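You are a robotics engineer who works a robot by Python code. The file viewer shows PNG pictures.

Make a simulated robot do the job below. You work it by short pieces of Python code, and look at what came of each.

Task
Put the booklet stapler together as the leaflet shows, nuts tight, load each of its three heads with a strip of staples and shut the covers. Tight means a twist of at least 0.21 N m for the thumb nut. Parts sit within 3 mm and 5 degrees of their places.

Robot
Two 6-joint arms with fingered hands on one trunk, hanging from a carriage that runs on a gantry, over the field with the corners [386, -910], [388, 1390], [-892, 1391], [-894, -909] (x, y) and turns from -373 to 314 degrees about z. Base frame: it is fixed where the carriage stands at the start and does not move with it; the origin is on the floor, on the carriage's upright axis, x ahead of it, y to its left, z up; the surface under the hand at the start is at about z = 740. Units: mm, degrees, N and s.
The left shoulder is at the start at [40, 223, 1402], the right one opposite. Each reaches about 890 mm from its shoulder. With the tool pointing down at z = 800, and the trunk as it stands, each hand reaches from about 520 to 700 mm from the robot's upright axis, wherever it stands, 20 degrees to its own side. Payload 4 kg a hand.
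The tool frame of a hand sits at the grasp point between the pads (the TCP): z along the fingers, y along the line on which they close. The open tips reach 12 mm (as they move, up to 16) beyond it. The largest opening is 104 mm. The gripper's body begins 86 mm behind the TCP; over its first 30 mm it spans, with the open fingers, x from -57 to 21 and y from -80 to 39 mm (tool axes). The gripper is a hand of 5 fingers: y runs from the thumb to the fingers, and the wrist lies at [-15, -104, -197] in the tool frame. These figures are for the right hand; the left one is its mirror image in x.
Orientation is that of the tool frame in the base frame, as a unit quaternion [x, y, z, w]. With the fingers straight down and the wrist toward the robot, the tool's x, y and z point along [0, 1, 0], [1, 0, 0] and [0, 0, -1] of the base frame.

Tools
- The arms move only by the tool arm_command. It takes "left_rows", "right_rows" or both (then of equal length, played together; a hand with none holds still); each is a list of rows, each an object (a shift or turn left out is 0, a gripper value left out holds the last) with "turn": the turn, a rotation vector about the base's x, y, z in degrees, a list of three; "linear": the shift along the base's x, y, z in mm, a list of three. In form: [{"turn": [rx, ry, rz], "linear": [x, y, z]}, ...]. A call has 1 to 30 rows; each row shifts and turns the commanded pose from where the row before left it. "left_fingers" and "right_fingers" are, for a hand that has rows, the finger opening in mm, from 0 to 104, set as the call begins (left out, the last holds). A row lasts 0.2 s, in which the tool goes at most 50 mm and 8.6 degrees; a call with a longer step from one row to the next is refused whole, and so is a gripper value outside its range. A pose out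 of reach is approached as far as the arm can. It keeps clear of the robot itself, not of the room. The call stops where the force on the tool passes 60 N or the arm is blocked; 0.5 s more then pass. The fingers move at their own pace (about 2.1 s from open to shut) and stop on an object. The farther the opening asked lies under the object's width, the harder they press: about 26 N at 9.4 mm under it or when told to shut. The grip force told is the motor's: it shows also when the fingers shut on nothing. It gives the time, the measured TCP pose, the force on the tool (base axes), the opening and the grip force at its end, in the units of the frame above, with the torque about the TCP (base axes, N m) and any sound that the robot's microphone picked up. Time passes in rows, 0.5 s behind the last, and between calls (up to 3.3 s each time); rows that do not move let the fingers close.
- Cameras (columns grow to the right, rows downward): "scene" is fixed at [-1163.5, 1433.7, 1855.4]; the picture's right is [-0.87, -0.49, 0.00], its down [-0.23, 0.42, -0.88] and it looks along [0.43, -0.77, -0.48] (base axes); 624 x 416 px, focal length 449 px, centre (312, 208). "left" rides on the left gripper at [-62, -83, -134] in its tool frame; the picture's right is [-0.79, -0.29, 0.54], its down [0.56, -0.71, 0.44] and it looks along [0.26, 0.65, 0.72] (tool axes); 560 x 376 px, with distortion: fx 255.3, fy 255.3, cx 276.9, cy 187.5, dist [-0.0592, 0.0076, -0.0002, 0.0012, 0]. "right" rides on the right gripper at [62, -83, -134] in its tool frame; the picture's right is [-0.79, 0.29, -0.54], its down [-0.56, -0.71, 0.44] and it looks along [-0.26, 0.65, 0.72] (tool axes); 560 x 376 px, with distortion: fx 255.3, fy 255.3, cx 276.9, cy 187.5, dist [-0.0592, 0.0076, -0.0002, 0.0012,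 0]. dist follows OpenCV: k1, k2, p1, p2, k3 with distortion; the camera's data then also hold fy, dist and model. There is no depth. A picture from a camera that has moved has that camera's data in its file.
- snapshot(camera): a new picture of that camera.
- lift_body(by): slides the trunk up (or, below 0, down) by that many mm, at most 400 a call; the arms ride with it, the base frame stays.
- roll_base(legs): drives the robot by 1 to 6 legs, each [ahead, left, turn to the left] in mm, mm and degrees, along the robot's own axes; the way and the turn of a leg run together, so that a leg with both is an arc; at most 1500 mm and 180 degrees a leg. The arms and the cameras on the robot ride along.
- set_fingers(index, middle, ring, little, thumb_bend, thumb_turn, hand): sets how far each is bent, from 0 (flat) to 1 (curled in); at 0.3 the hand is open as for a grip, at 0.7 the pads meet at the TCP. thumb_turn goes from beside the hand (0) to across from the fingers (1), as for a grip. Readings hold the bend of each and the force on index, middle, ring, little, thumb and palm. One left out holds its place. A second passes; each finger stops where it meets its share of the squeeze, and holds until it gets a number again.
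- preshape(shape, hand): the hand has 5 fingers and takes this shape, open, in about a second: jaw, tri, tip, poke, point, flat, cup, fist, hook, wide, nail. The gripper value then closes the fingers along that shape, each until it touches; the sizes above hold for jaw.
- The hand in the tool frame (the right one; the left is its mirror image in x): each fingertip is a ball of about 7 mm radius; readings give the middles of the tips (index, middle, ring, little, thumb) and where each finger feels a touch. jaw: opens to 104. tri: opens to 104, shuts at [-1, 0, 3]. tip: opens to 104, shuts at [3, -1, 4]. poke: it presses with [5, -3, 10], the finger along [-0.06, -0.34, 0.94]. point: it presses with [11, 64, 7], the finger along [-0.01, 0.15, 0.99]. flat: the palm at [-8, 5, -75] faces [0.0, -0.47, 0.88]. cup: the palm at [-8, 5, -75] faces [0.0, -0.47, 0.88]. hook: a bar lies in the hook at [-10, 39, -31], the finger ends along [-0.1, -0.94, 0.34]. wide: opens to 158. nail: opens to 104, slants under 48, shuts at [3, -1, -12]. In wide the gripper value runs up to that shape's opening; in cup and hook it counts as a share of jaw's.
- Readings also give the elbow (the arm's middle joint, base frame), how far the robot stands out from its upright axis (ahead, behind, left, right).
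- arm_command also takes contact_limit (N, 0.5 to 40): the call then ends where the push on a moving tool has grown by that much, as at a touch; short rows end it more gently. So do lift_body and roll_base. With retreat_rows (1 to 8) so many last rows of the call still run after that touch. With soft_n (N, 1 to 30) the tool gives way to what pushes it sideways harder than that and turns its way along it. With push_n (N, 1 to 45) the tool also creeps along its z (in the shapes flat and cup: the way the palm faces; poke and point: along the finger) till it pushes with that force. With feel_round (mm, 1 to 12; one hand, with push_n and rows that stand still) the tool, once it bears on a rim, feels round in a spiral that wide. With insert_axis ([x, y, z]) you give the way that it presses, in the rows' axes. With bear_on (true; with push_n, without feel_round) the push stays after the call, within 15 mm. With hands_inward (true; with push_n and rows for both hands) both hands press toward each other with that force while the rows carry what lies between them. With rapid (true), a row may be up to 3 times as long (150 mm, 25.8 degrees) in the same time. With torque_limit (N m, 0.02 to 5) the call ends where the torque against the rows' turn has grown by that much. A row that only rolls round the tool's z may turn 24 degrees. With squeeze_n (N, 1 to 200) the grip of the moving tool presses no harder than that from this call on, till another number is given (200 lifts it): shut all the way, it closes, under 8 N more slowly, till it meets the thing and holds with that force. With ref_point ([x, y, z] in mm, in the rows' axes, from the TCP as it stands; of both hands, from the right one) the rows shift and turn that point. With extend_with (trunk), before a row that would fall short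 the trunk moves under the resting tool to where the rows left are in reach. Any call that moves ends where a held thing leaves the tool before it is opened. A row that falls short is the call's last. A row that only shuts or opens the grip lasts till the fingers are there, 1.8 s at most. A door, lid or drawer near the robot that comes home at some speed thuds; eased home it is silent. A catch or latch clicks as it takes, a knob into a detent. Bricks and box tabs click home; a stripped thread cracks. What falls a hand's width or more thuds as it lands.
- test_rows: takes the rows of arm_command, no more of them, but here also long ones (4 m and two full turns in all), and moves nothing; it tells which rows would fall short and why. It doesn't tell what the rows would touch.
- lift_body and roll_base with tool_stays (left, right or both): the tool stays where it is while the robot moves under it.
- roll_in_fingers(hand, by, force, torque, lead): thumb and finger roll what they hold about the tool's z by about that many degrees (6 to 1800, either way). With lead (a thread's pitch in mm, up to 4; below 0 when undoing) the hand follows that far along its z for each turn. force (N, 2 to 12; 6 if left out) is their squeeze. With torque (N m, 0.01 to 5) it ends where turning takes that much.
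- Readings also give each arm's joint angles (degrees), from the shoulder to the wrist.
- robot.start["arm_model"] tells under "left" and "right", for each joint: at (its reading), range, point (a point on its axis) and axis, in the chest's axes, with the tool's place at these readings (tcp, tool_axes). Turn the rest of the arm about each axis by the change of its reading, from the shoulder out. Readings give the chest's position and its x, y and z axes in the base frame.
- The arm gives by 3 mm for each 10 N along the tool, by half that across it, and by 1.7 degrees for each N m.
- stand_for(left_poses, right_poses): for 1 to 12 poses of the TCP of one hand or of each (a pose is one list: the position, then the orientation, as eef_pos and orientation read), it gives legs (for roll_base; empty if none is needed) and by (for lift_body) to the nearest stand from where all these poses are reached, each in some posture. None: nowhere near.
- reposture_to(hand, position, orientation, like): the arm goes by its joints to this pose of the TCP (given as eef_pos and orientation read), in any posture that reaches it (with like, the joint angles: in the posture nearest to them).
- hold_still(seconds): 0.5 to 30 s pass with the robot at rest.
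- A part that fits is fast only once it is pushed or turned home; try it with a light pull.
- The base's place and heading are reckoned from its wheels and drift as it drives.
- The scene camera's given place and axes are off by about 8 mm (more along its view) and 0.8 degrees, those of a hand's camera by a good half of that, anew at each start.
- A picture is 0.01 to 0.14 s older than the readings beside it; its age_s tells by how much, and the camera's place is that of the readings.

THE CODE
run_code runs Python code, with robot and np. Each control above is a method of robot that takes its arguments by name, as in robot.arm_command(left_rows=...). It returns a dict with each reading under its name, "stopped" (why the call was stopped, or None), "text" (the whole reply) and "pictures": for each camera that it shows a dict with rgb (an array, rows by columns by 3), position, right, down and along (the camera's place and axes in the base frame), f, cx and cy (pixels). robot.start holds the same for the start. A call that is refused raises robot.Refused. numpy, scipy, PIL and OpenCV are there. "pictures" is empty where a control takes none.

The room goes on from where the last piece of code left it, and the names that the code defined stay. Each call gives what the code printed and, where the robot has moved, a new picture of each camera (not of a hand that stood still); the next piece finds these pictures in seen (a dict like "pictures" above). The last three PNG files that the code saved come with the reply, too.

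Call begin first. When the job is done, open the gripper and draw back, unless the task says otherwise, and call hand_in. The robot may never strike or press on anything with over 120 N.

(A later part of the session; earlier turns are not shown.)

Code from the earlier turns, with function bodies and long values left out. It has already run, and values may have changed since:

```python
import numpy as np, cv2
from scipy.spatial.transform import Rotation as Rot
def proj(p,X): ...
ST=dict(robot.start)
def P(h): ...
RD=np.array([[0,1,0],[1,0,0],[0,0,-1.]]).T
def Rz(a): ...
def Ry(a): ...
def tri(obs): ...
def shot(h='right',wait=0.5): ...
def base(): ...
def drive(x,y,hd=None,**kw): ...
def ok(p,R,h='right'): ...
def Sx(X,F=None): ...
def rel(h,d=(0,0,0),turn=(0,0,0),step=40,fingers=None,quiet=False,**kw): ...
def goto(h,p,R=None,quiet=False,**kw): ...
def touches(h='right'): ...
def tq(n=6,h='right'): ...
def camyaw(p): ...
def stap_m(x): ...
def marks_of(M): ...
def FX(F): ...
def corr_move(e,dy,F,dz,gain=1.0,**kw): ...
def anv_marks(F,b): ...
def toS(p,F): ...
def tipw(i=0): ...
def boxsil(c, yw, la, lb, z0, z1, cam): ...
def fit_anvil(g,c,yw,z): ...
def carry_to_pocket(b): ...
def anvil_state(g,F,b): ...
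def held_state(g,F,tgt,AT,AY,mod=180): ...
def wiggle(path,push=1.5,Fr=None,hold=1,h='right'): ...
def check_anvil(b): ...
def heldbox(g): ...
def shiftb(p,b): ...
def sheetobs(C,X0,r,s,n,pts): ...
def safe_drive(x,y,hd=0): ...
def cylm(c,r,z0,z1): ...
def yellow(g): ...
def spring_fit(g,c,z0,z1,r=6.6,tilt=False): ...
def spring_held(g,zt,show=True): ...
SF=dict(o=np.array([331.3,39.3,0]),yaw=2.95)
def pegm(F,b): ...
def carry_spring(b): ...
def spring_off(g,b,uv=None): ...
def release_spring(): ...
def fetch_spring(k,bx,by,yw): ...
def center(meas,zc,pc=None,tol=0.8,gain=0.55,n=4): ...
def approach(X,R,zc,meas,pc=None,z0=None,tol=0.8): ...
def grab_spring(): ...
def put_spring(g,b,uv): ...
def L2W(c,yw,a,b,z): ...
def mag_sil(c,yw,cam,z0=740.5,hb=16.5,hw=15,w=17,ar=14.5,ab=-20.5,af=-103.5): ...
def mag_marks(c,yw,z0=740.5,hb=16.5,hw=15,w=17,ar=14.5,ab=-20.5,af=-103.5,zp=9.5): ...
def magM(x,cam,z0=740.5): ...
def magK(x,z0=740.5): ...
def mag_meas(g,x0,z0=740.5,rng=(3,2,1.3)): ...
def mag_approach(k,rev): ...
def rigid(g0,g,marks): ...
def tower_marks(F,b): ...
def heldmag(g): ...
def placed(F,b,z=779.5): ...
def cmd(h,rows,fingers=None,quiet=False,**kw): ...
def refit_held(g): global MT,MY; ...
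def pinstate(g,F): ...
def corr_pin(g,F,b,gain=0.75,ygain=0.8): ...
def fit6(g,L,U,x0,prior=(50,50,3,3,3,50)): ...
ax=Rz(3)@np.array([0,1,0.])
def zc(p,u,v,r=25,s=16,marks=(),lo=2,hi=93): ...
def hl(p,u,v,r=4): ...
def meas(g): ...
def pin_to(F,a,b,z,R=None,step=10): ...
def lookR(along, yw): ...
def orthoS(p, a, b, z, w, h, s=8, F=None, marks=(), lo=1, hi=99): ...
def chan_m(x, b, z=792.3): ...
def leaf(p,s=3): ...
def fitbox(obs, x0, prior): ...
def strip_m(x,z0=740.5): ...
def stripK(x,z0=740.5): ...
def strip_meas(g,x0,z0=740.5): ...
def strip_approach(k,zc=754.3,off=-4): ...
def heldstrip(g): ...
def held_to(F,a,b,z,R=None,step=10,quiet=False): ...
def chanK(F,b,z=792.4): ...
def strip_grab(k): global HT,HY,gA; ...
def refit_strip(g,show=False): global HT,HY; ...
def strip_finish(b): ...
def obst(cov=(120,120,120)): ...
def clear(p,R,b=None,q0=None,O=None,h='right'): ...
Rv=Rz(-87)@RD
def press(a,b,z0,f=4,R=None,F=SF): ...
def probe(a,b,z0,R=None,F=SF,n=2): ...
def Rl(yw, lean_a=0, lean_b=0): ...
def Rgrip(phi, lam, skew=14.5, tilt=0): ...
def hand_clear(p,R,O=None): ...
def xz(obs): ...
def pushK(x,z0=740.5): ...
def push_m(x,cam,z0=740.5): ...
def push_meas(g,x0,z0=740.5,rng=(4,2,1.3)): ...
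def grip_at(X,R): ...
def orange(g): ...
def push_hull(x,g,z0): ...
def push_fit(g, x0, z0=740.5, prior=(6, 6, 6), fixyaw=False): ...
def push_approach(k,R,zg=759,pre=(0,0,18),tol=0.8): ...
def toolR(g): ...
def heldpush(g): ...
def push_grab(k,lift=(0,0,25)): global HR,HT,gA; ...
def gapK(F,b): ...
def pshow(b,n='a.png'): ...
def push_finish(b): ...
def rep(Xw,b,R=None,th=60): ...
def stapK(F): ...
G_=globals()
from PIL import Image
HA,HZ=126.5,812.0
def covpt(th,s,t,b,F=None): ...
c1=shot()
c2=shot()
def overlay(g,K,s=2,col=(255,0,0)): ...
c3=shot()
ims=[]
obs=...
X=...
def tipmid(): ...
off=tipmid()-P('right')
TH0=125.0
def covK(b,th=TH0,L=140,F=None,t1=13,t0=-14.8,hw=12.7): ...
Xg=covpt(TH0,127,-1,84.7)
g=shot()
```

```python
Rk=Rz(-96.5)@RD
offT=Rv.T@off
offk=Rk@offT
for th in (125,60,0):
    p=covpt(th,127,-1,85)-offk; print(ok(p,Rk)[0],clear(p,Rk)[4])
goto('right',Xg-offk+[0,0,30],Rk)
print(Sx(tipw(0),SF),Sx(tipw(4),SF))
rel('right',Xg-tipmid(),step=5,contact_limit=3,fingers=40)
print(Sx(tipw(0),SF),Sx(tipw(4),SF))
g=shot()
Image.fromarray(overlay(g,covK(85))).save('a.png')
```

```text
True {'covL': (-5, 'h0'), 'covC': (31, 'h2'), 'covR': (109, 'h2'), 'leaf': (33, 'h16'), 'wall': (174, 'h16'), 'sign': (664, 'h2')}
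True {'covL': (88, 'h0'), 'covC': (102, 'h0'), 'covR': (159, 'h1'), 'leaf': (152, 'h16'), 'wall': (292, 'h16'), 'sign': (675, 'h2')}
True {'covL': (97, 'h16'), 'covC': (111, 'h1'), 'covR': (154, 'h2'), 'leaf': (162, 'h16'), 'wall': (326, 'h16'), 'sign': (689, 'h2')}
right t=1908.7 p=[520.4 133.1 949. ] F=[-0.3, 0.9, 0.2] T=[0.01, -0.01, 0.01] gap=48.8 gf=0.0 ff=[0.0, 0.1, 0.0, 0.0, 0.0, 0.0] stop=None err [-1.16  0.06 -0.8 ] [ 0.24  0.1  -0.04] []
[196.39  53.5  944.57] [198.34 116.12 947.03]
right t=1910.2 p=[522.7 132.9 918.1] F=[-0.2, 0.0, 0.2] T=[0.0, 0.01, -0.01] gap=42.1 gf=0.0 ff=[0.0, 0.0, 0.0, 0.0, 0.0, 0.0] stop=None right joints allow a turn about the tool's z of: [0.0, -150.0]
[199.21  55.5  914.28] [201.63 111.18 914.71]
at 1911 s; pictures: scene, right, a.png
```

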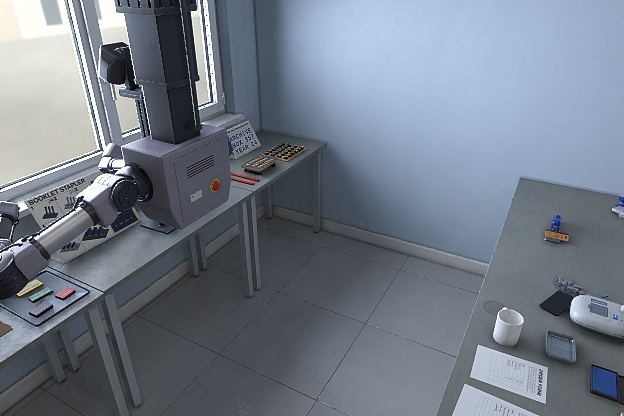

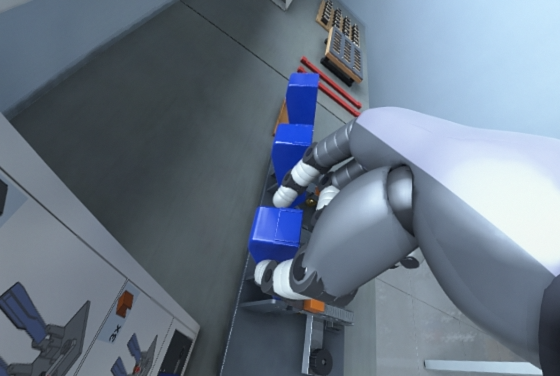

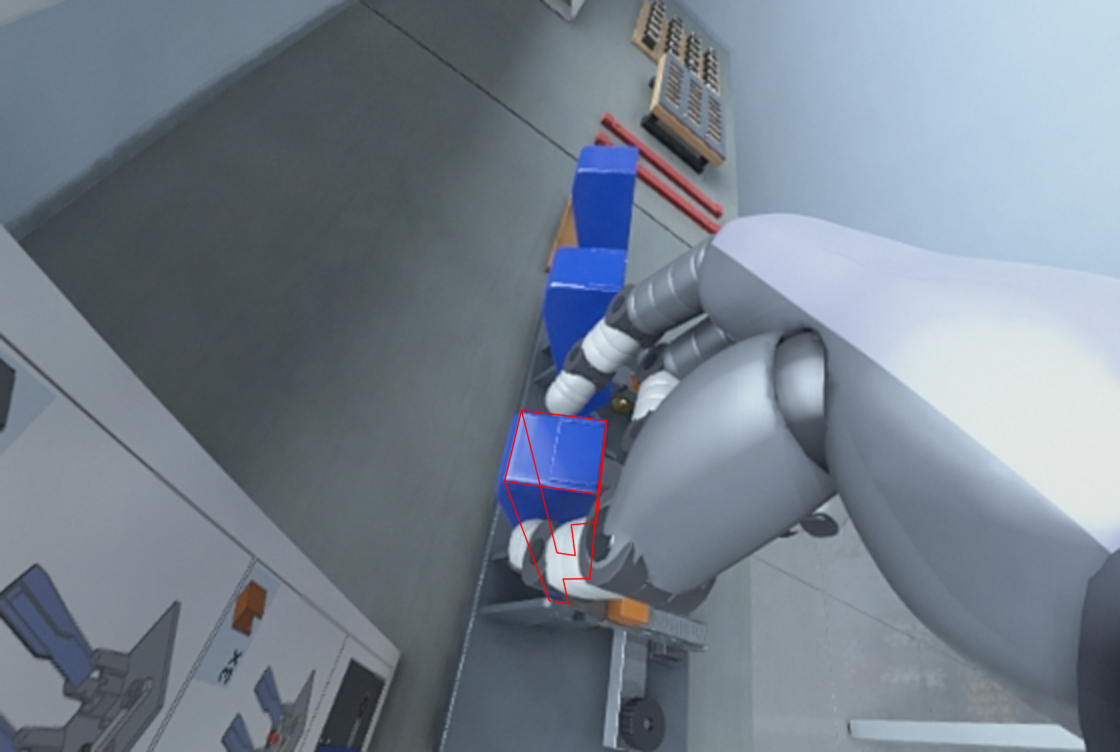

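```python
rel('right',[-2,0.8,2],step=3,fingers=32)
cmd('right',[{'linear':[0,0,0]}]*8,fingers=0,squeeze_n=4)
print(Sx(tipw(0),SF),Sx(tipw(4),SF)); print(touches())
g=shot()
Image.fromarray(overlay(g,covK(85))).save('a.png')
```

```text
right t=1911.4 p=[520.4 134.6 919.3] F=[0.0, -0.5, -0.1] T=[0.04, -0.03, -0.04] gap=35.2 gf=2.8 ff=[0.1, 0.0, 0.0, 0.0, 0.1, 0.0] stop=None right joints allow a turn about the tool's z of: [0.0, -150.0]
right t=1913.5 p=[520.6 134.1 919.6] F=[0.6, -1.7, -0.2] T=[-0.01, 0.0, -0.02] gap=23.8 gf=4.1 ff=[3.4, 0.1, 0.1, 0.1, 2.2, 0.0] stop=None right joints allow a turn about the tool's z of: [0.0, -150.0]
[198.35  66.15 914.71] [197.55 103.4  916.07]
[array([ 5.8, 12.8,  3.7]), array([  1.1, -13. ,   3. ])]
at 1914 s; pictures: scene, right, a.png
```

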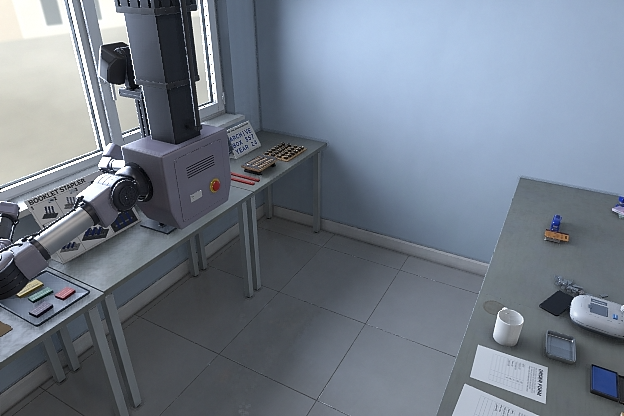

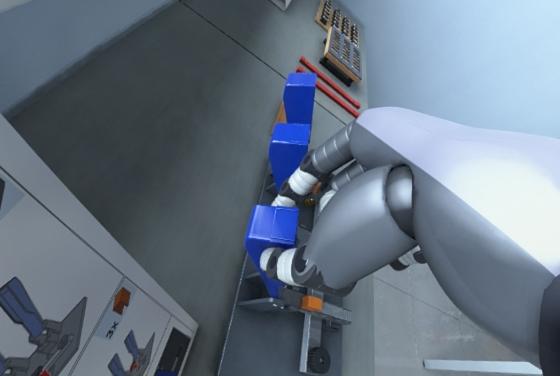

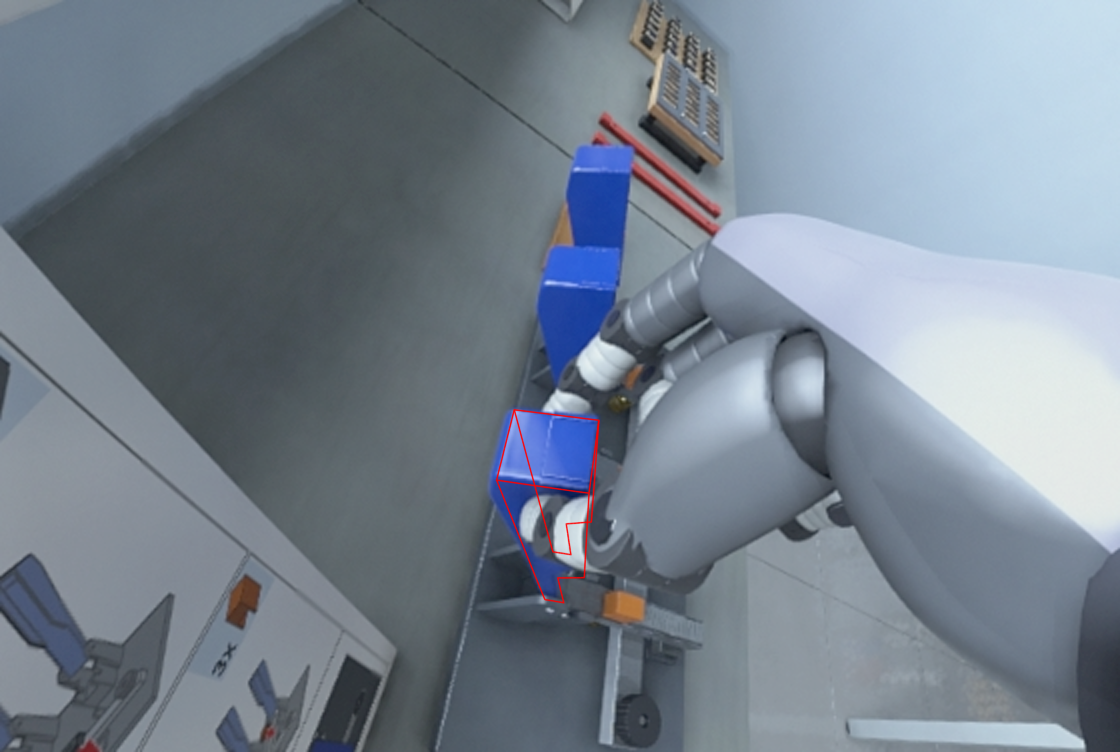

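```python
def polar(X=None):
    s_=Sx(tipmid() if X is None else X,SF); da,dz=s_[0]-HA,s_[2]-HZ
    return float(np.hypot(da,dz)),float(np.degrees(np.arctan2(dz,-da))),float(s_[1])
def frep():
    r,ph,b=polar()
    F=np.array(ST['right']['force']) if isinstance(ST.get('right'),dict) and 'force' in ST['right'] else None
    return r,ph,b,F
def swing(dth,step=2.0,lim=4,r=None):
    r0,ph,b=polar()
    if r is None: r=r0
    n=max(1,int(np.ceil(abs(dth)/step)))
    pts=[covpt(ph-dth*i/n,r,0,b) for i in range(n+1)]
    rows=[{'linear':[float(x) for x in (pts[i+1]-pts[i])]} for i in range(n)]
    res=cmd('right',rows,contact_limit=lim)
    print('polar',np.round(polar(),1))
    return res
print(polar(), type(ST), list(ST.keys())[:40])
res=swing(15)
g=shot()
Image.fromarray(overlay(g,covK(85,th=polar()[1]+0.3))).save('a.png')
```

```text
(125.67839571453949, 124.64605229888072, 84.77555959945198) <class 'dict'> ['stopped', 'text', 'clock', 'left_eef_pos', 'left_orientation', 'left_force', 'left_ft_torque', 'left_finger_gap', 'left_gripper_force', 'left_shape', 'left_bend', 'left_finger forces', 'left_fingertips', 'left_joint angles', 'left_elbow', 'right_eef_pos', 'right_orientation', 'right_force', 'right_ft_torque', 'right_finger_gap', 'right_gripper_force', 'right_shape', 'right_bend', 'right_finger forces', 'right_fingertips', 'right_joint angles', 'right_elbow', 'trunk travel left (down, up)', 'robot x, y, heading', 'stands out', 'chest position', 'chest axes', 'pictures', 'arm_model', "right joints allow a turn about the tool's z of", 'right hand out of reach, approached as far as the arm can', 'left_mean force', 'right_mean force', "left joints allow a turn about the tool's z of", 'right_touch']
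right t=1916.1 p=[491.2 132.9 935. ] F=[-0.8, -0.1, -0.2] T=[-0.01, 0.01, -0.03] gap=22.3 gf=4.0 ff=[3.4, 0.0, 0.0, 0.0, 3.3, 0.0] stop=None right joints allow a turn about the tool's z of: [20.0, -170.0]
polar [126.  109.3  85.6]
at 1917 s; pictures: scene, right, a.png
```

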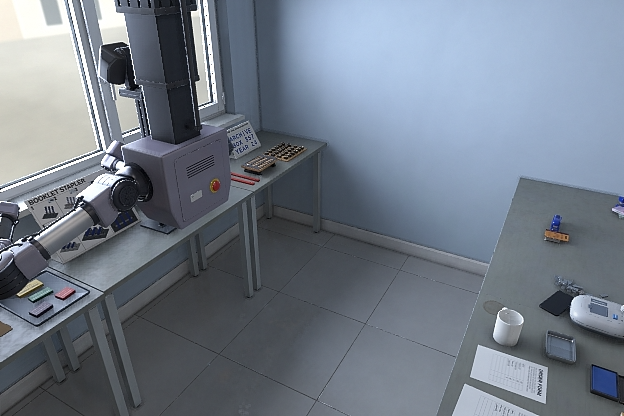

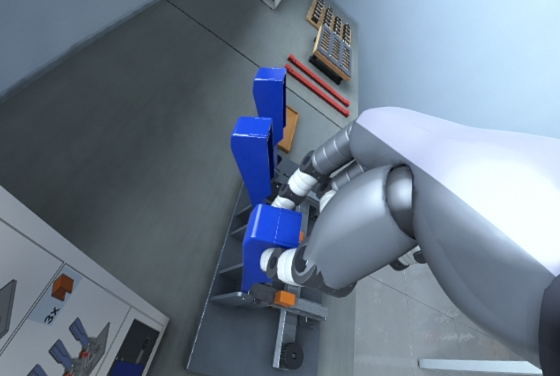

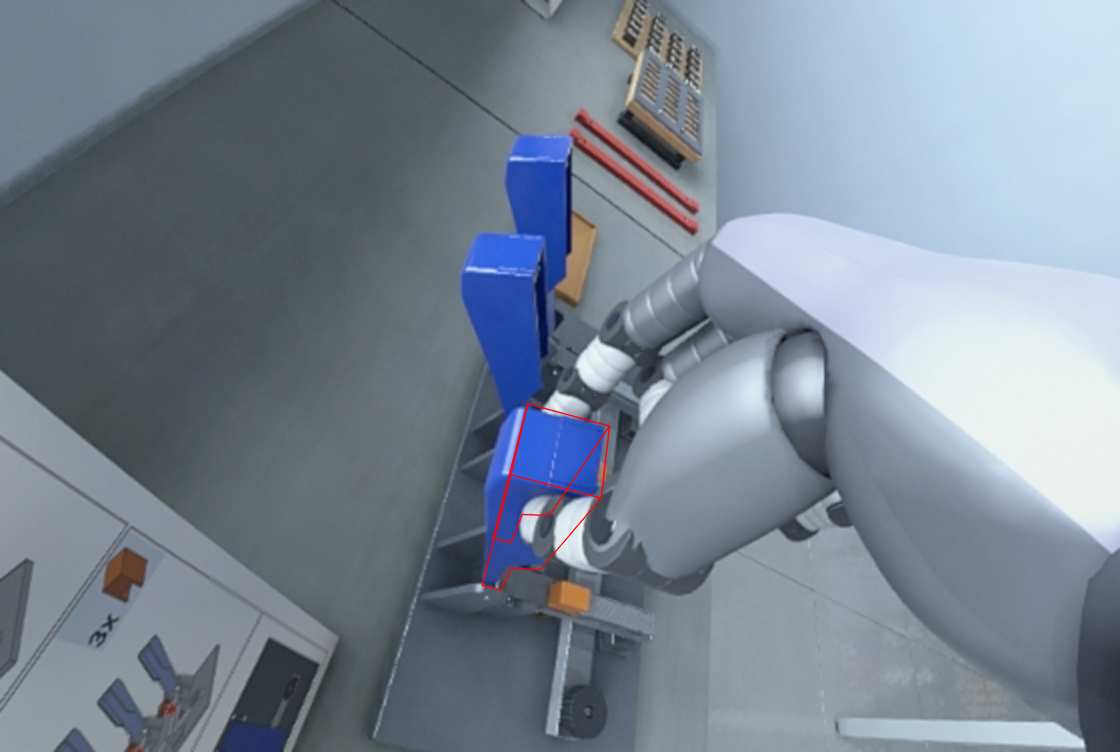

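```python
res=swing(25,r=126)
g1=shot(); K1=covK(85,th=polar()[1]+0.3)
if res['stopped'] is None:
    res=swing(25,r=126)
g=shot()
Image.fromarray(np.hstack([overlay(g1,K1)[200:752,200:800],overlay(g,covK(85,th=polar()[1]+0.3))[200:752,200:800]])).save('a.png')
```

```text
right t=1919.6 p=[437.3 129.3 942.3] F=[-0.1, 0.4, -0.6] T=[-0.01, 0.0, 0.03] gap=21.6 gf=3.5 ff=[3.5, 0.1, 0.0, 0.0, 3.6, 0.1] stop=None right joints allow a turn about the tool's z of: [20.0, -190.0]
polar [126.8  84.4  84.7]
right t=1923.1 p=[386.6 126.7 925.7] F=[0.0, -0.2, 0.6] T=[0.01, 0.0, 0.01] gap=21.6 gf=4.1 ff=[3.5, 0.0, 0.0, 0.0, 3.8, 0.0] stop=None right joints allow a turn about the tool's z of: [10.0, -180.0]
polar [126.5  60.1  84.7]
at 1924 s; pictures: scene, right, a.png
```

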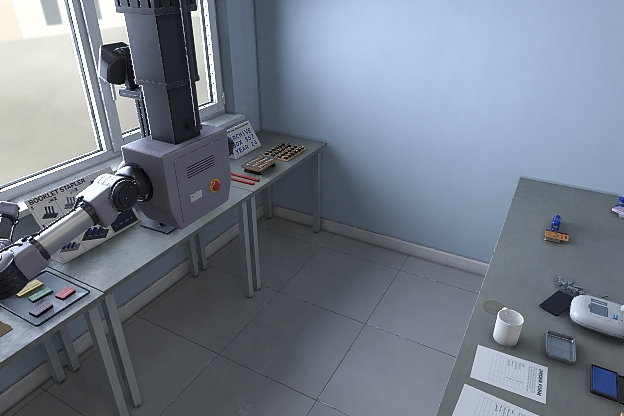

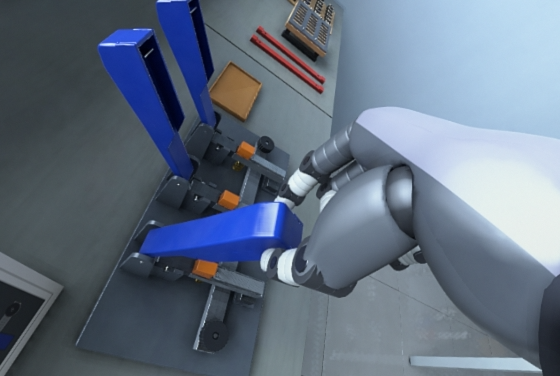

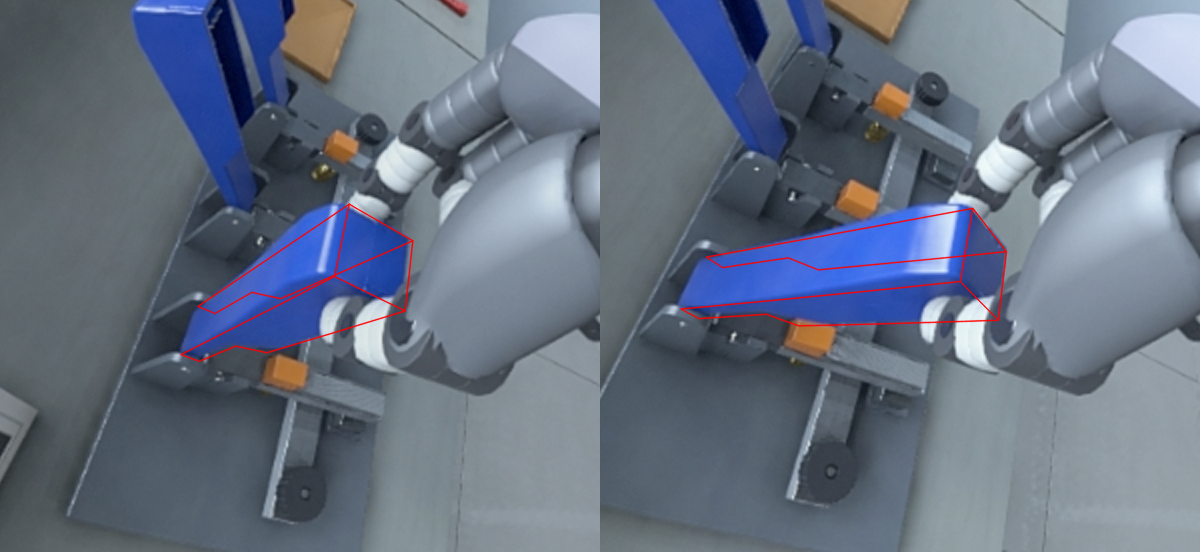

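```python
res=swing(25,r=126)
g1=shot(); K1=covK(85,th=polar()[1]+0.3)
if res['stopped'] is None:
    res=swing(20,r=126,lim=3)
g=shot()
Image.fromarray(np.hstack([overlay(g1,K1,s=3)[400:1128,100:1000],overlay(g,covK(85,th=polar()[1]+0.3),s=3)[400:1128,100:1000]])).save('a.png')
```

```text
right t=1926.6 p=[345.8 124.5 890. ] F=[-0.7, 0.4, 0.2] T=[-0.03, 0.0, -0.02] gap=21.6 gf=4.3 ff=[3.4, 0.0, 0.1, 0.0, 3.6, 0.1] stop=None right joints allow a turn about the tool's z of: [10.0, -190.0]
polar [127.6  35.5  85.1]
right t=1929.5 p=[327.3 123.9 849.3] F=[-1.4, 0.6, -0.1] T=[-0.04, -0.01, 0.05] gap=21.6 gf=4.1 ff=[3.3, 0.0, 0.0, 0.1, 3.7, 0.1] stop=None right joints allow a turn about the tool's z of: [20.0, -200.0]
polar [126.9  15.2  85.4]
at 1930 s; pictures: scene, right, a.png
```

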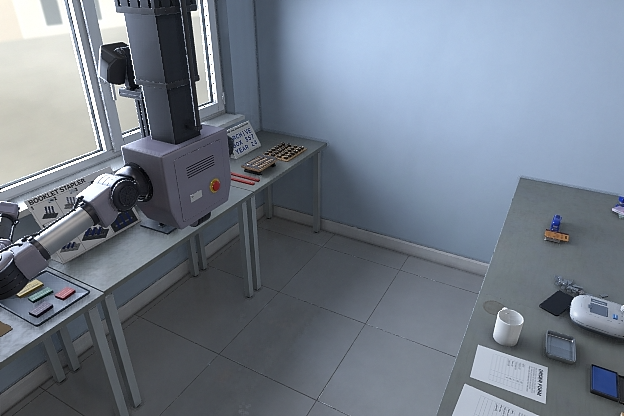

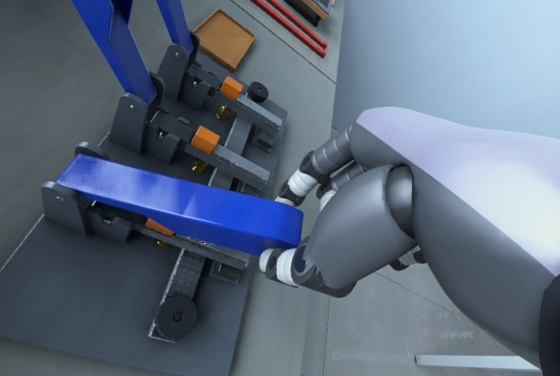

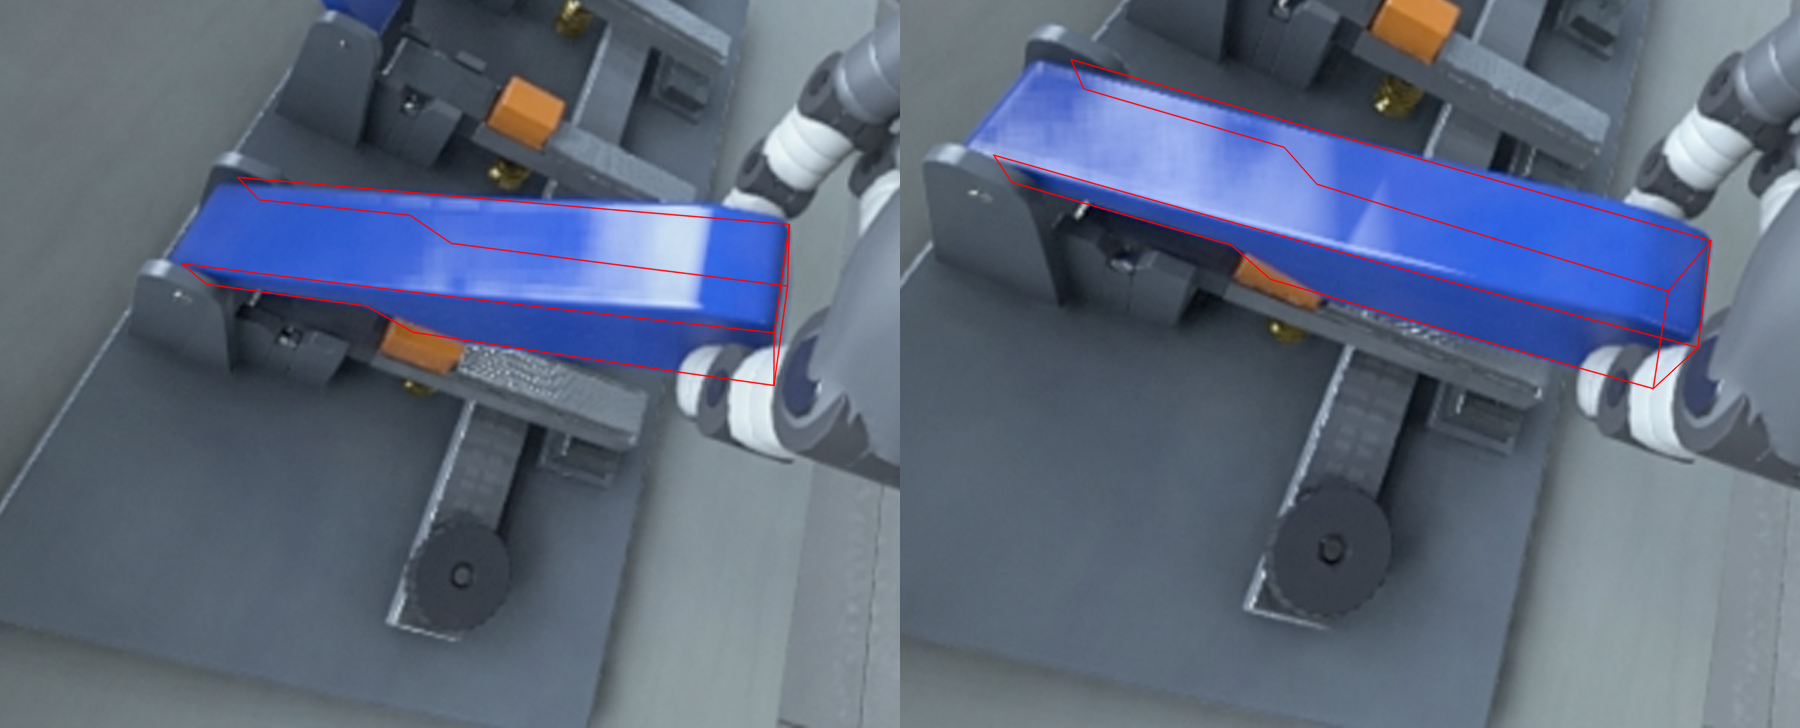

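```python
res=swing(19,step=0.65,r=126,lim=2)
g=shot()
Image.fromarray(overlay(g,covK(85,th=polar()[1]+0.3),s=3)[400:1128,100:1000]).save('a.png')
print(tq())
```

```text
right t=1936.4 p=[323.  123.2 811.1] F=[-1.5, -0.3, 1.2] T=[0.06, -0.03, 0.0] gap=21.1 gf=3.8 ff=[3.5, 0.0, 0.0, 0.0, 3.4, 0.1] stop=stopped in row 30 (right hand): the force on the tool changed by as much as was asked; the commanded pose now lies on the row's line, as far along as the tool got right joints allow a turn about the tool's z of: [30.0, -200.0] | heard: click | stopped in row 30 (right hand): the force on the tool changed by as much as was asked; the commanded pose now lies on the row's line, as far along as the tool got
polar [126.9  -2.2  84.9]
(array([-0.01, -0.02,  0.01]), array([-1.  ,  0.32,  0.64]))
at 1940 s; pictures: scene, right, a.png
```

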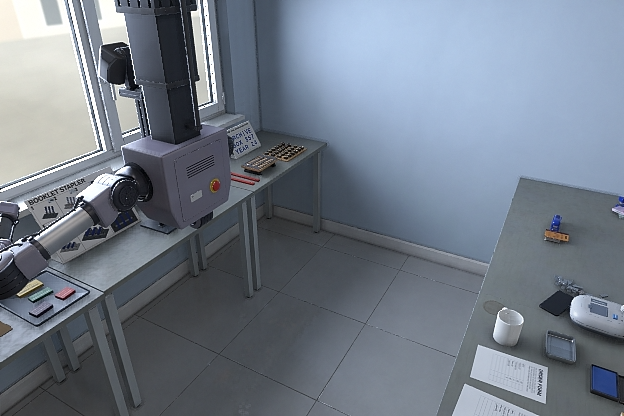

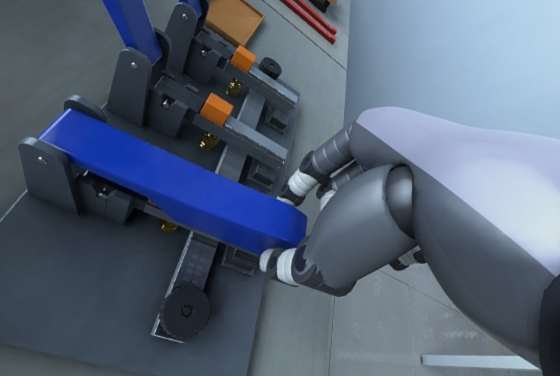

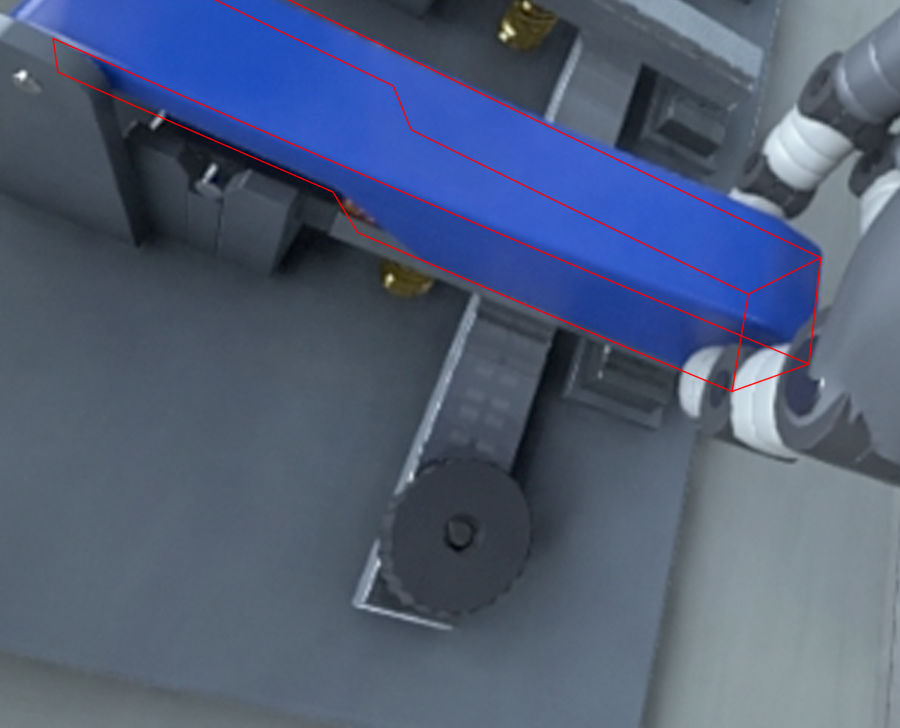

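```python
z0=P('right')[2]
res=rel('right',[0,0,-5],step=0.5,contact_limit=2)
print(z0,P('right')[2],tq())
g2=shot()
Image.fromarray(np.hstack([overlay(g,[],s=3)[400:1128,100:1000],overlay(g2,[],s=3)[400:1128,100:1000]])).save('a.png')
```

```text
right t=1941.3 p=[323.  123.3 810.7] F=[-0.8, -0.8, 2.5] T=[-0.02, 0.0, 0.02] gap=21.1 gf=4.3 ff=[3.7, 0.0, 0.0, 0.1, 3.8, 0.0] stop=stopped in row 4 (right hand): the force on the tool changed by as much as was asked; the commanded pose now lies on the row's line, as far along as the tool got right joints allow a turn about the tool's z of: [30.0, -200.0] | stopped in row 4 (right hand): the force on the tool changed by as much as was asked; the commanded pose now lies on the row's line, as far along as the tool got
811.1 810.7 (array([-0.01, -0.01,  0.02]), array([-0.79,  0.05,  1.07]))
at 1945 s; pictures: scene, a.png
```

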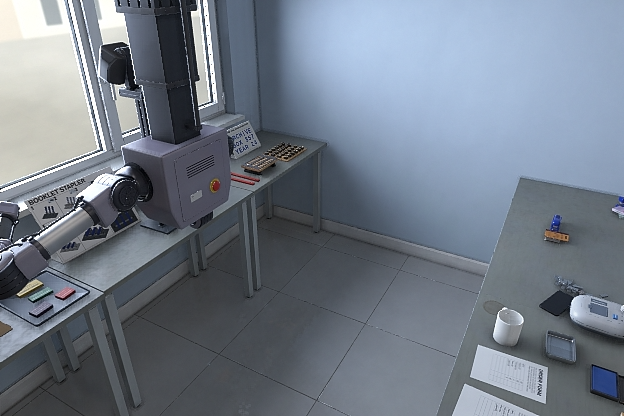

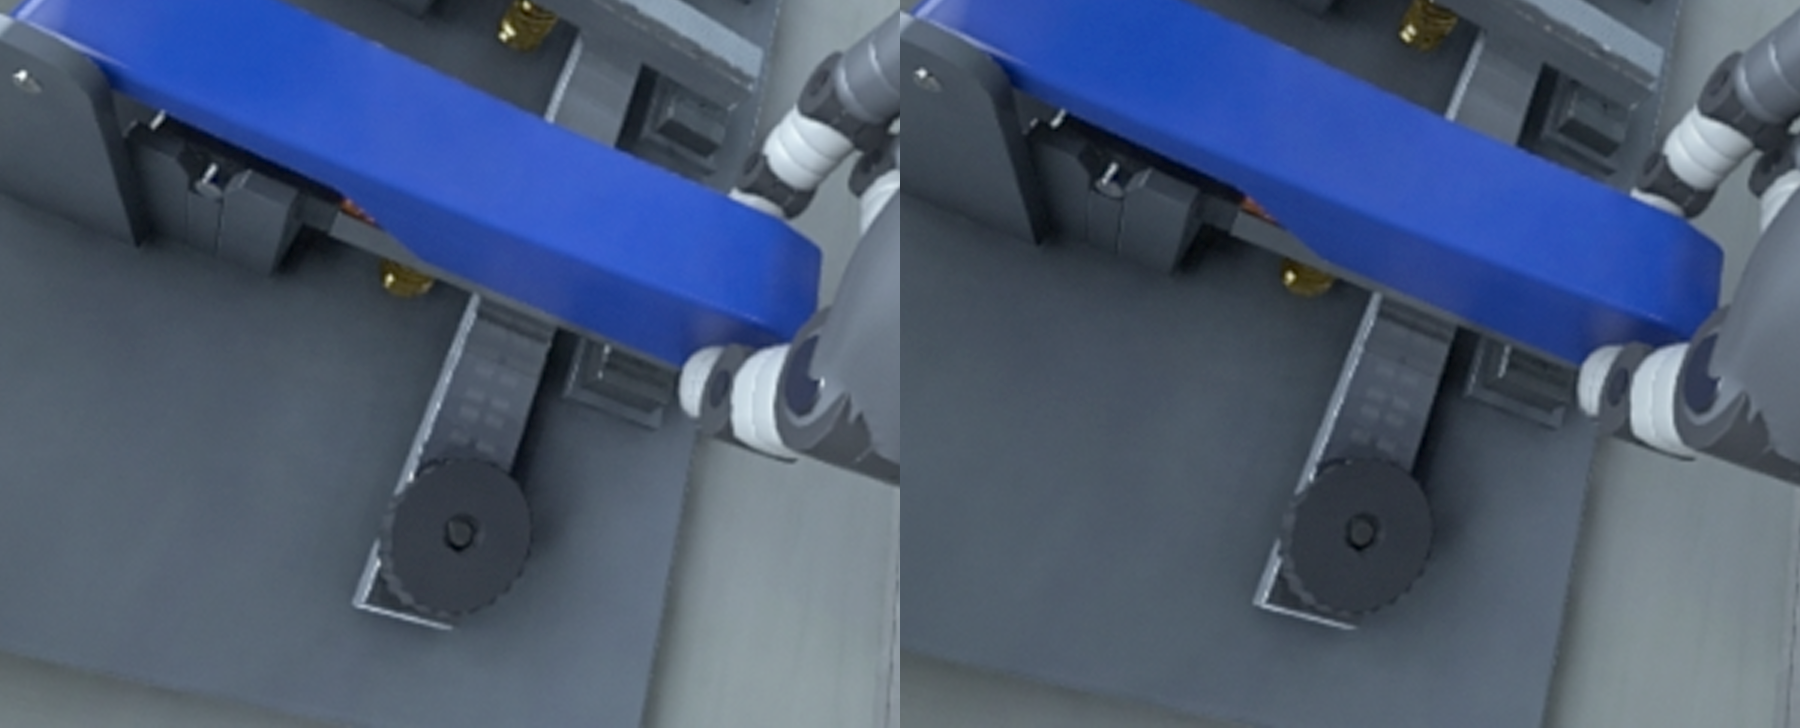

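```python
cmd('right',[{'linear':[0,0,0]}]*5,fingers=44)
rel('right',[0,0,45],step=8)
g=shot()
Image.fromarray(overlay(g,covK(85,th=-1.5),s=3)[300:1128,100:1100]).save('a.png')
```

```text
right t=1947.2 p=[323.5 124.  810.7] F=[0.0, -0.5, 0.0] T=[-0.03, -0.02, 0.01] gap=43.2 gf=0.0 ff=[0.0, 0.0, 0.1, 0.0, 0.1, 0.0] stop=None right joints allow a turn about the tool's z of: [30.0, -200.0]
right t=1948.9 p=[323.2 123.6 856.6] F=[0.9, 0.3, 0.8] T=[0.01, -0.02, -0.02] gap=43.2 gf=0.0 ff=[0.0, 0.0, 0.0, 0.0, 0.0, 0.0] stop=None right joints allow a turn about the tool's z of: [10.0, -200.0]
at 1949 s; pictures: scene, right, a.png
```

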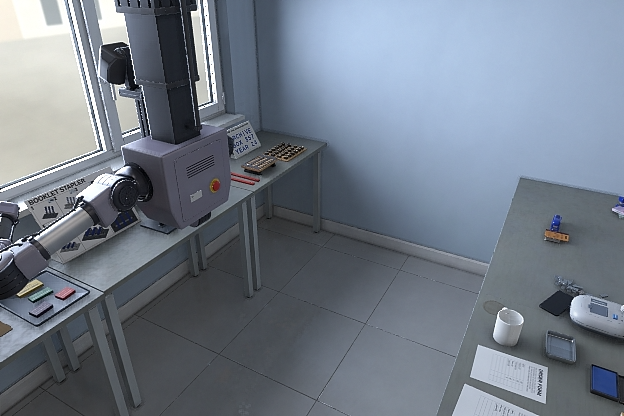

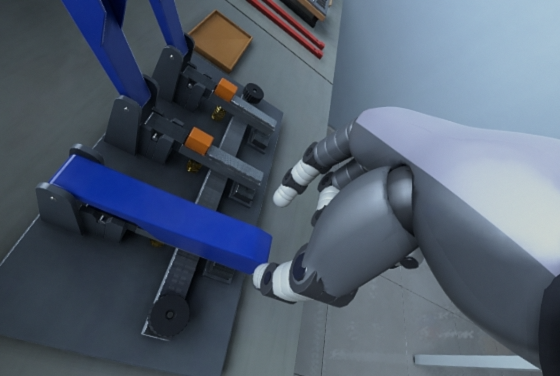

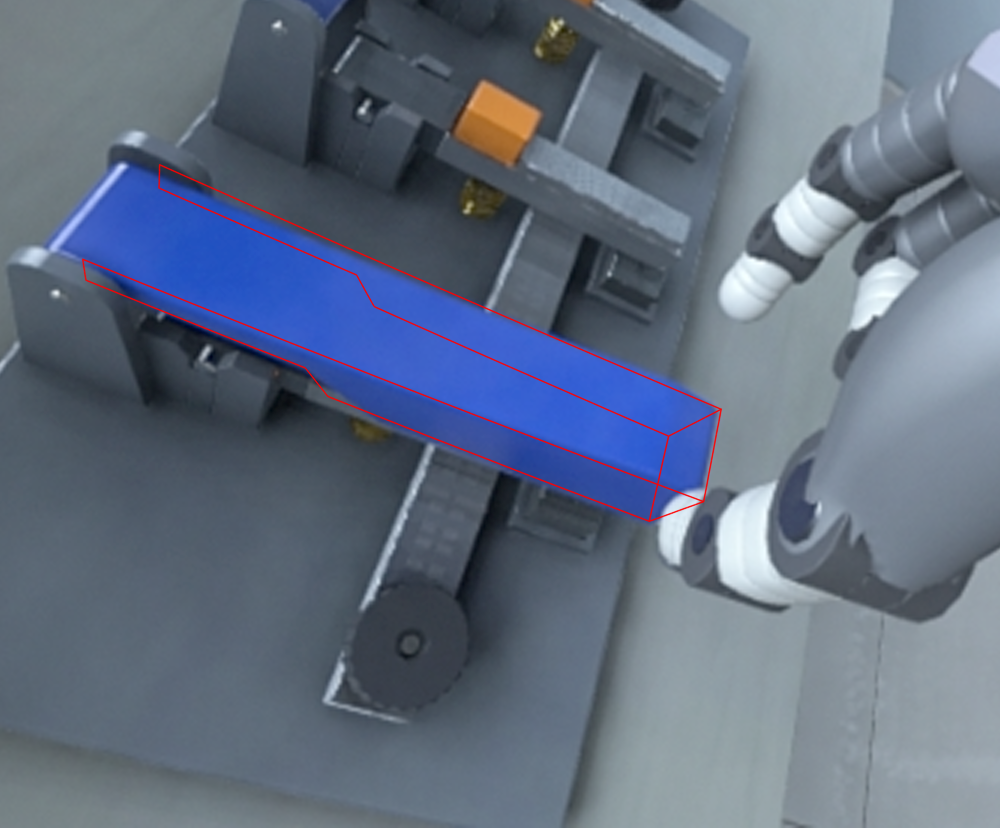

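```python
OB=obst(cov=(0,124,124)) 
print({k:np.round(v.max(0)) for k,v in OB.items() if k.startswith('cov')})
rel('right',[0,0,120],step=25)
drive(-151,403,0)
print(base(),P('right'))
for th in (125,60,0):
    p=covpt(th,127,-1,0)-offk; print(ok(p,Rk),clear(p,Rk,O=OB)[4])
```

```text
{'covL': array([470., 150., 825.]), 'covC': array([550.,  65., 937.]), 'covR': array([554., -20., 937.])}
right t=1950.5 p=[324.9 125.3 938.6] F=[0.5, 0.2, -0.2] T=[-0.03, -0.02, -0.01] gap=43.2 gf=0.1 ff=[0.1, 0.0, 0.0, 0.0, 0.0, 0.1] stop=None right hand out of reach, approached as far as the arm can: row 4 (row 4: joint 5 at its end (1 is at the shoulder); short by 14.0 mm and 1.0 degrees) | right joints allow a turn about the tool's z of: [0.0, -190.0]
base [-152.6   403.8    -0.59] R [322.2  36.9 938.5] L [ 314.6  822.  1046.6] None 
[-152.6   403.8    -0.59] [322.2  36.9 938.5]
(False, [71.0, -3.0, 0.0, 4.0, -38.0, -82.0, 106.0], np.float64(2.1)) {'covL': (113, 'h9'), 'covC': (-5, 'h0'), 'covR': (32, 'h1'), 'leaf': (55, 'h16')}
(True, [33.0, -3.0, 0.0, 76.0, -42.0, -109.0, 83.0], np.float64(0.0)) {'covL': (105, 'h9'), 'covC': (92, 'h0'), 'covR': (106, 'h0'), 'leaf': (161, 'h16')}
(True, [18.0, -2.0, 0.0, 80.0, -40.0, -100.0, 90.0], np.float64(0.0)) {'covL': (26, 'h10'), 'covC': (100, 'h10'), 'covR': (111, 'h1'), 'leaf': (172, 'h16')}
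at 1952 s; pictures: scene, right, left
```

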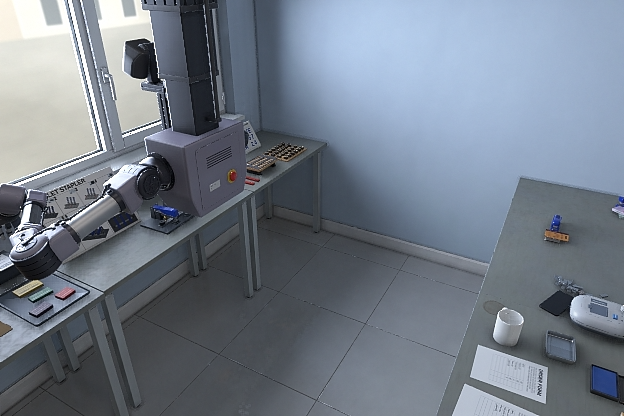

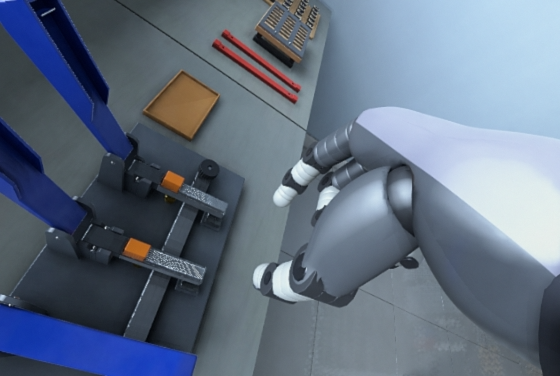

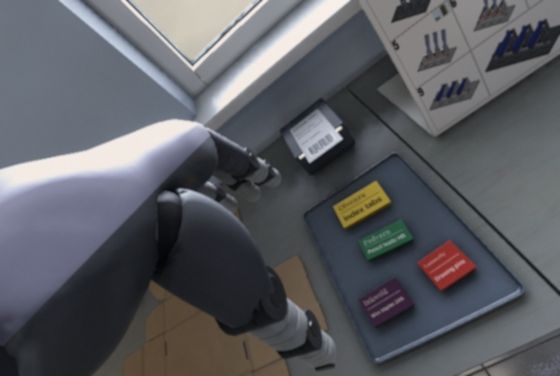

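```python
print([ (j['range']) for j in robot.start['arm_model']['right']['joints']] if 'joints' in robot.start['arm_model']['right'] else robot.start['arm_model']['right'].keys())
for bx in (-152,-140,-130):
  for lean in (0,6):
    R=Rot.from_rotvec(np.radians(-lean)*np.array(ax)).as_matrix()@Rk if 'Rot' in G_ else Ry(-lean)@Rk
    out=[]
    for th,dz in ((125,35),(125,0),(90,0),(60,0),(30,0),(-2,0),(-2,45)):
        p=covpt(th,127,-1,0)-R@offT+[0,0,dz]
        c=clear(p,R,b=(bx,404,0,1280),O=OB)
        out.append((c[0][3],c[0][5],c[0][6],round(float(c[1]),1),c[2]))
    print(bx,lean,np.round(R[:,2],2),out)
```

```text
dict_keys(['at', 'range', 'point', 'axis', 'slides', 'tcp', 'tool_axes'])
-152 0 [ 0.  0. -1.] [(22.0, -92.0, 99.0, 0.0, 7), (7.0, -84.0, 105.0, 0.0, -8), (59.0, -106.0, 87.0, 0.0, 4), (77.0, -110.0, 83.0, 0.0, 0), (85.0, -108.0, 85.0, 0.0, 2), (80.0, -100.0, 91.0, 0.0, 10), (86.0, -106.0, 86.0, 0.0, 4)]
-152 6 [ 0.1   0.01 -0.99] [(37.0, -94.0, 97.0, 0.0, 12), (32.0, -89.0, 101.0, 0.0, 12), (66.0, -103.0, 89.0, 0.0, 7), (83.0, -107.0, 85.0, 0.0, 3), (90.0, -104.0, 87.0, 0.0, 6), (85.0, -96.0, 94.0, 0.0, 12), (91.0, -102.0, 89.0, 0.0, 8)]
-140 0 [ 0.  0. -1.] [(32.0, -97.0, 96.0, 0.0, 12), (25.0, -91.0, 99.0, 0.0, 10), (63.0, -107.0, 86.0, 0.0, 3), (81.0, -111.0, 82.0, 0.0, -1), (88.0, -108.0, 84.0, 0.0, 2), (83.0, -100.0, 90.0, 0.0, 10), (89.0, -106.0, 85.0, 0.0, 4)]
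-140 6 [ 0.1   0.01 -0.99] [(44.0, -96.0, 95.0, 0.0, 12), (39.0, -92.0, 99.0, 0.0, 12), (70.0, -105.0, 88.0, 0.0, 5), (86.0, -108.0, 84.0, 0.0, 2), (92.0, -105.0, 87.0, 0.0, 5), (87.0, -97.0, 93.0, 0.0, 12), (93.0, -103.0, 88.0, 0.0, 7)]
-130 0 [ 0.  0. -1.] [(38.0, -99.0, 94.0, 0.0, 11), (33.0, -94.0, 97.0, 0.0, 12), (67.0, -108.0, 85.0, 0.0, 2), (83.0, -112.0, 81.0, 0.0, -2), (90.0, -109.0, 83.0, 0.0, 1), (85.0, -101.0, 90.0, 0.0, 9), (91.0, -107.0, 85.0, 0.0, 3)]
-130 6 [ 0.1   0.01 -0.99] [(49.0, -98.0, 94.0, 0.0, 12), (45.0, -94.0, 97.0, 0.0, 12), (73.0, -106.0, 87.0, 0.0, 4), (88.0, -109.0, 84.0, 0.0, 1), (95.0, -105.0, 86.0, 0.0, 5), (90.0, -97.0, 93.0, 0.0, 12), (96.0, -103.0, 88.0, 0.0, 7)]
at 1952 s; pictures: none, as the robot has not moved
```

```python
from scipy.spatial.transform import Rotation as Rot_
Rk2=Rot_.from_rotvec(np.radians(-10)*np.array(ax)).as_matrix()@Rk
print(Rk2[:,2])
def cover_check(b,R):
    for th,dz in ((125,35),(125,0),(90,0),(60,0),(30,0),(-2,0),(-2,45)):
        p=covpt(th,127,-1,b)-R@offT+[0,0,dz]
        c=clear(p,R,O=OB); print(th,dz,c[0],round(float(c[1]),1),c[2],c[4])
cover_check(0,Rk2)
goto('right',[400,42,975],Rk2)
Xg=covpt(TH0,127,-1,0)
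goto('right',Xg-Rk2@offT+[0,0,38],Rk2,fingers=48)
g=shot()
Image.fromarray(overlay(g,covK(0)+covK(-85))).save('a.png')
print(Sx(tipw(0),SF),Sx(tipw(4),SF))
```

```text
[ 0.17  0.01 -0.98]
125 35 [54.0, -3.0, 0.0, 43.0, -38.0, -93.0, 98.0] 0.0 11 {'covL': (142, 'h9'), 'covC': (6, 'h0'), 'covR': (47, 'h1'), 'leaf': (98, 'h16')}
125 0 [53.0, -3.0, 0.0, 38.0, -38.0, -88.0, 101.0] 0.0 11 {'covL': (113, 'h9'), 'covC': (-5, 'h0'), 'covR': (32, 'h1'), 'leaf': (75, 'h16')}
90 0 [39.0, -3.0, 0.0, 70.0, -39.0, -101.0, 91.0] 0.0 9 {'covL': (119, 'h9'), 'covC': (52, 'h0'), 'covR': (73, 'h0'), 'leaf': (141, 'h16')}
60 0 [28.0, -3.0, 0.0, 86.0, -40.0, -104.0, 87.0] 0.0 6 {'covL': (105, 'h9'), 'covC': (92, 'h0'), 'covR': (106, 'h0'), 'leaf': (188, 'h16')}
30 0 [18.0, -3.0, 0.0, 92.0, -40.0, -101.0, 89.0] 0.0 9 {'covL': (65, 'h9'), 'covC': (102, 'h0'), 'covR': (113, 'h0'), 'leaf': (210, 'h16')}
-2 0 [12.0, -2.0, 0.0, 87.0, -39.0, -93.0, 96.0] 0.0 12 {'covL': (24, 'h10'), 'covC': (104, 'h10'), 'covR': (114, 'h1'), 'leaf': (197, 'h16')}
-2 45 [14.0, -3.0, 0.0, 93.0, -39.0, -99.0, 91.0] 0.0 11 {'covL': (51, 'h9'), 'covC': (109, 'h0'), 'covR': (119, 'h0'), 'leaf': (215, 'h16')}
right t=1954.0 p=[399.4  41.7 975.1] F=[0.3, 0.0, -1.5] T=[0.03, -0.01, 0.02] gap=43.2 gf=0.0 ff=[0.1, 0.0, 0.0, 0.0, 0.1, 0.0] stop=None err [-0.6 -0.3  0.1] [-0.17 -0.15 -0.08] []
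right t=1956.2 p=[524.7  47.2 956. ] F=[0.7, -0.7, -0.2] T=[0.0, 0.03, -0.01] gap=46.4 gf=0.1 ff=[0.0, 0.0, 0.1, 0.0, 0.0, 0.1] stop=None err [-0.72 -1.23 -1.11] [0.04 0.07 0.29] []
[197.53 -32.57 951.96] [199.28  29.91 954.2 ]
at 1957 s; pictures: scene, right, a.png
```

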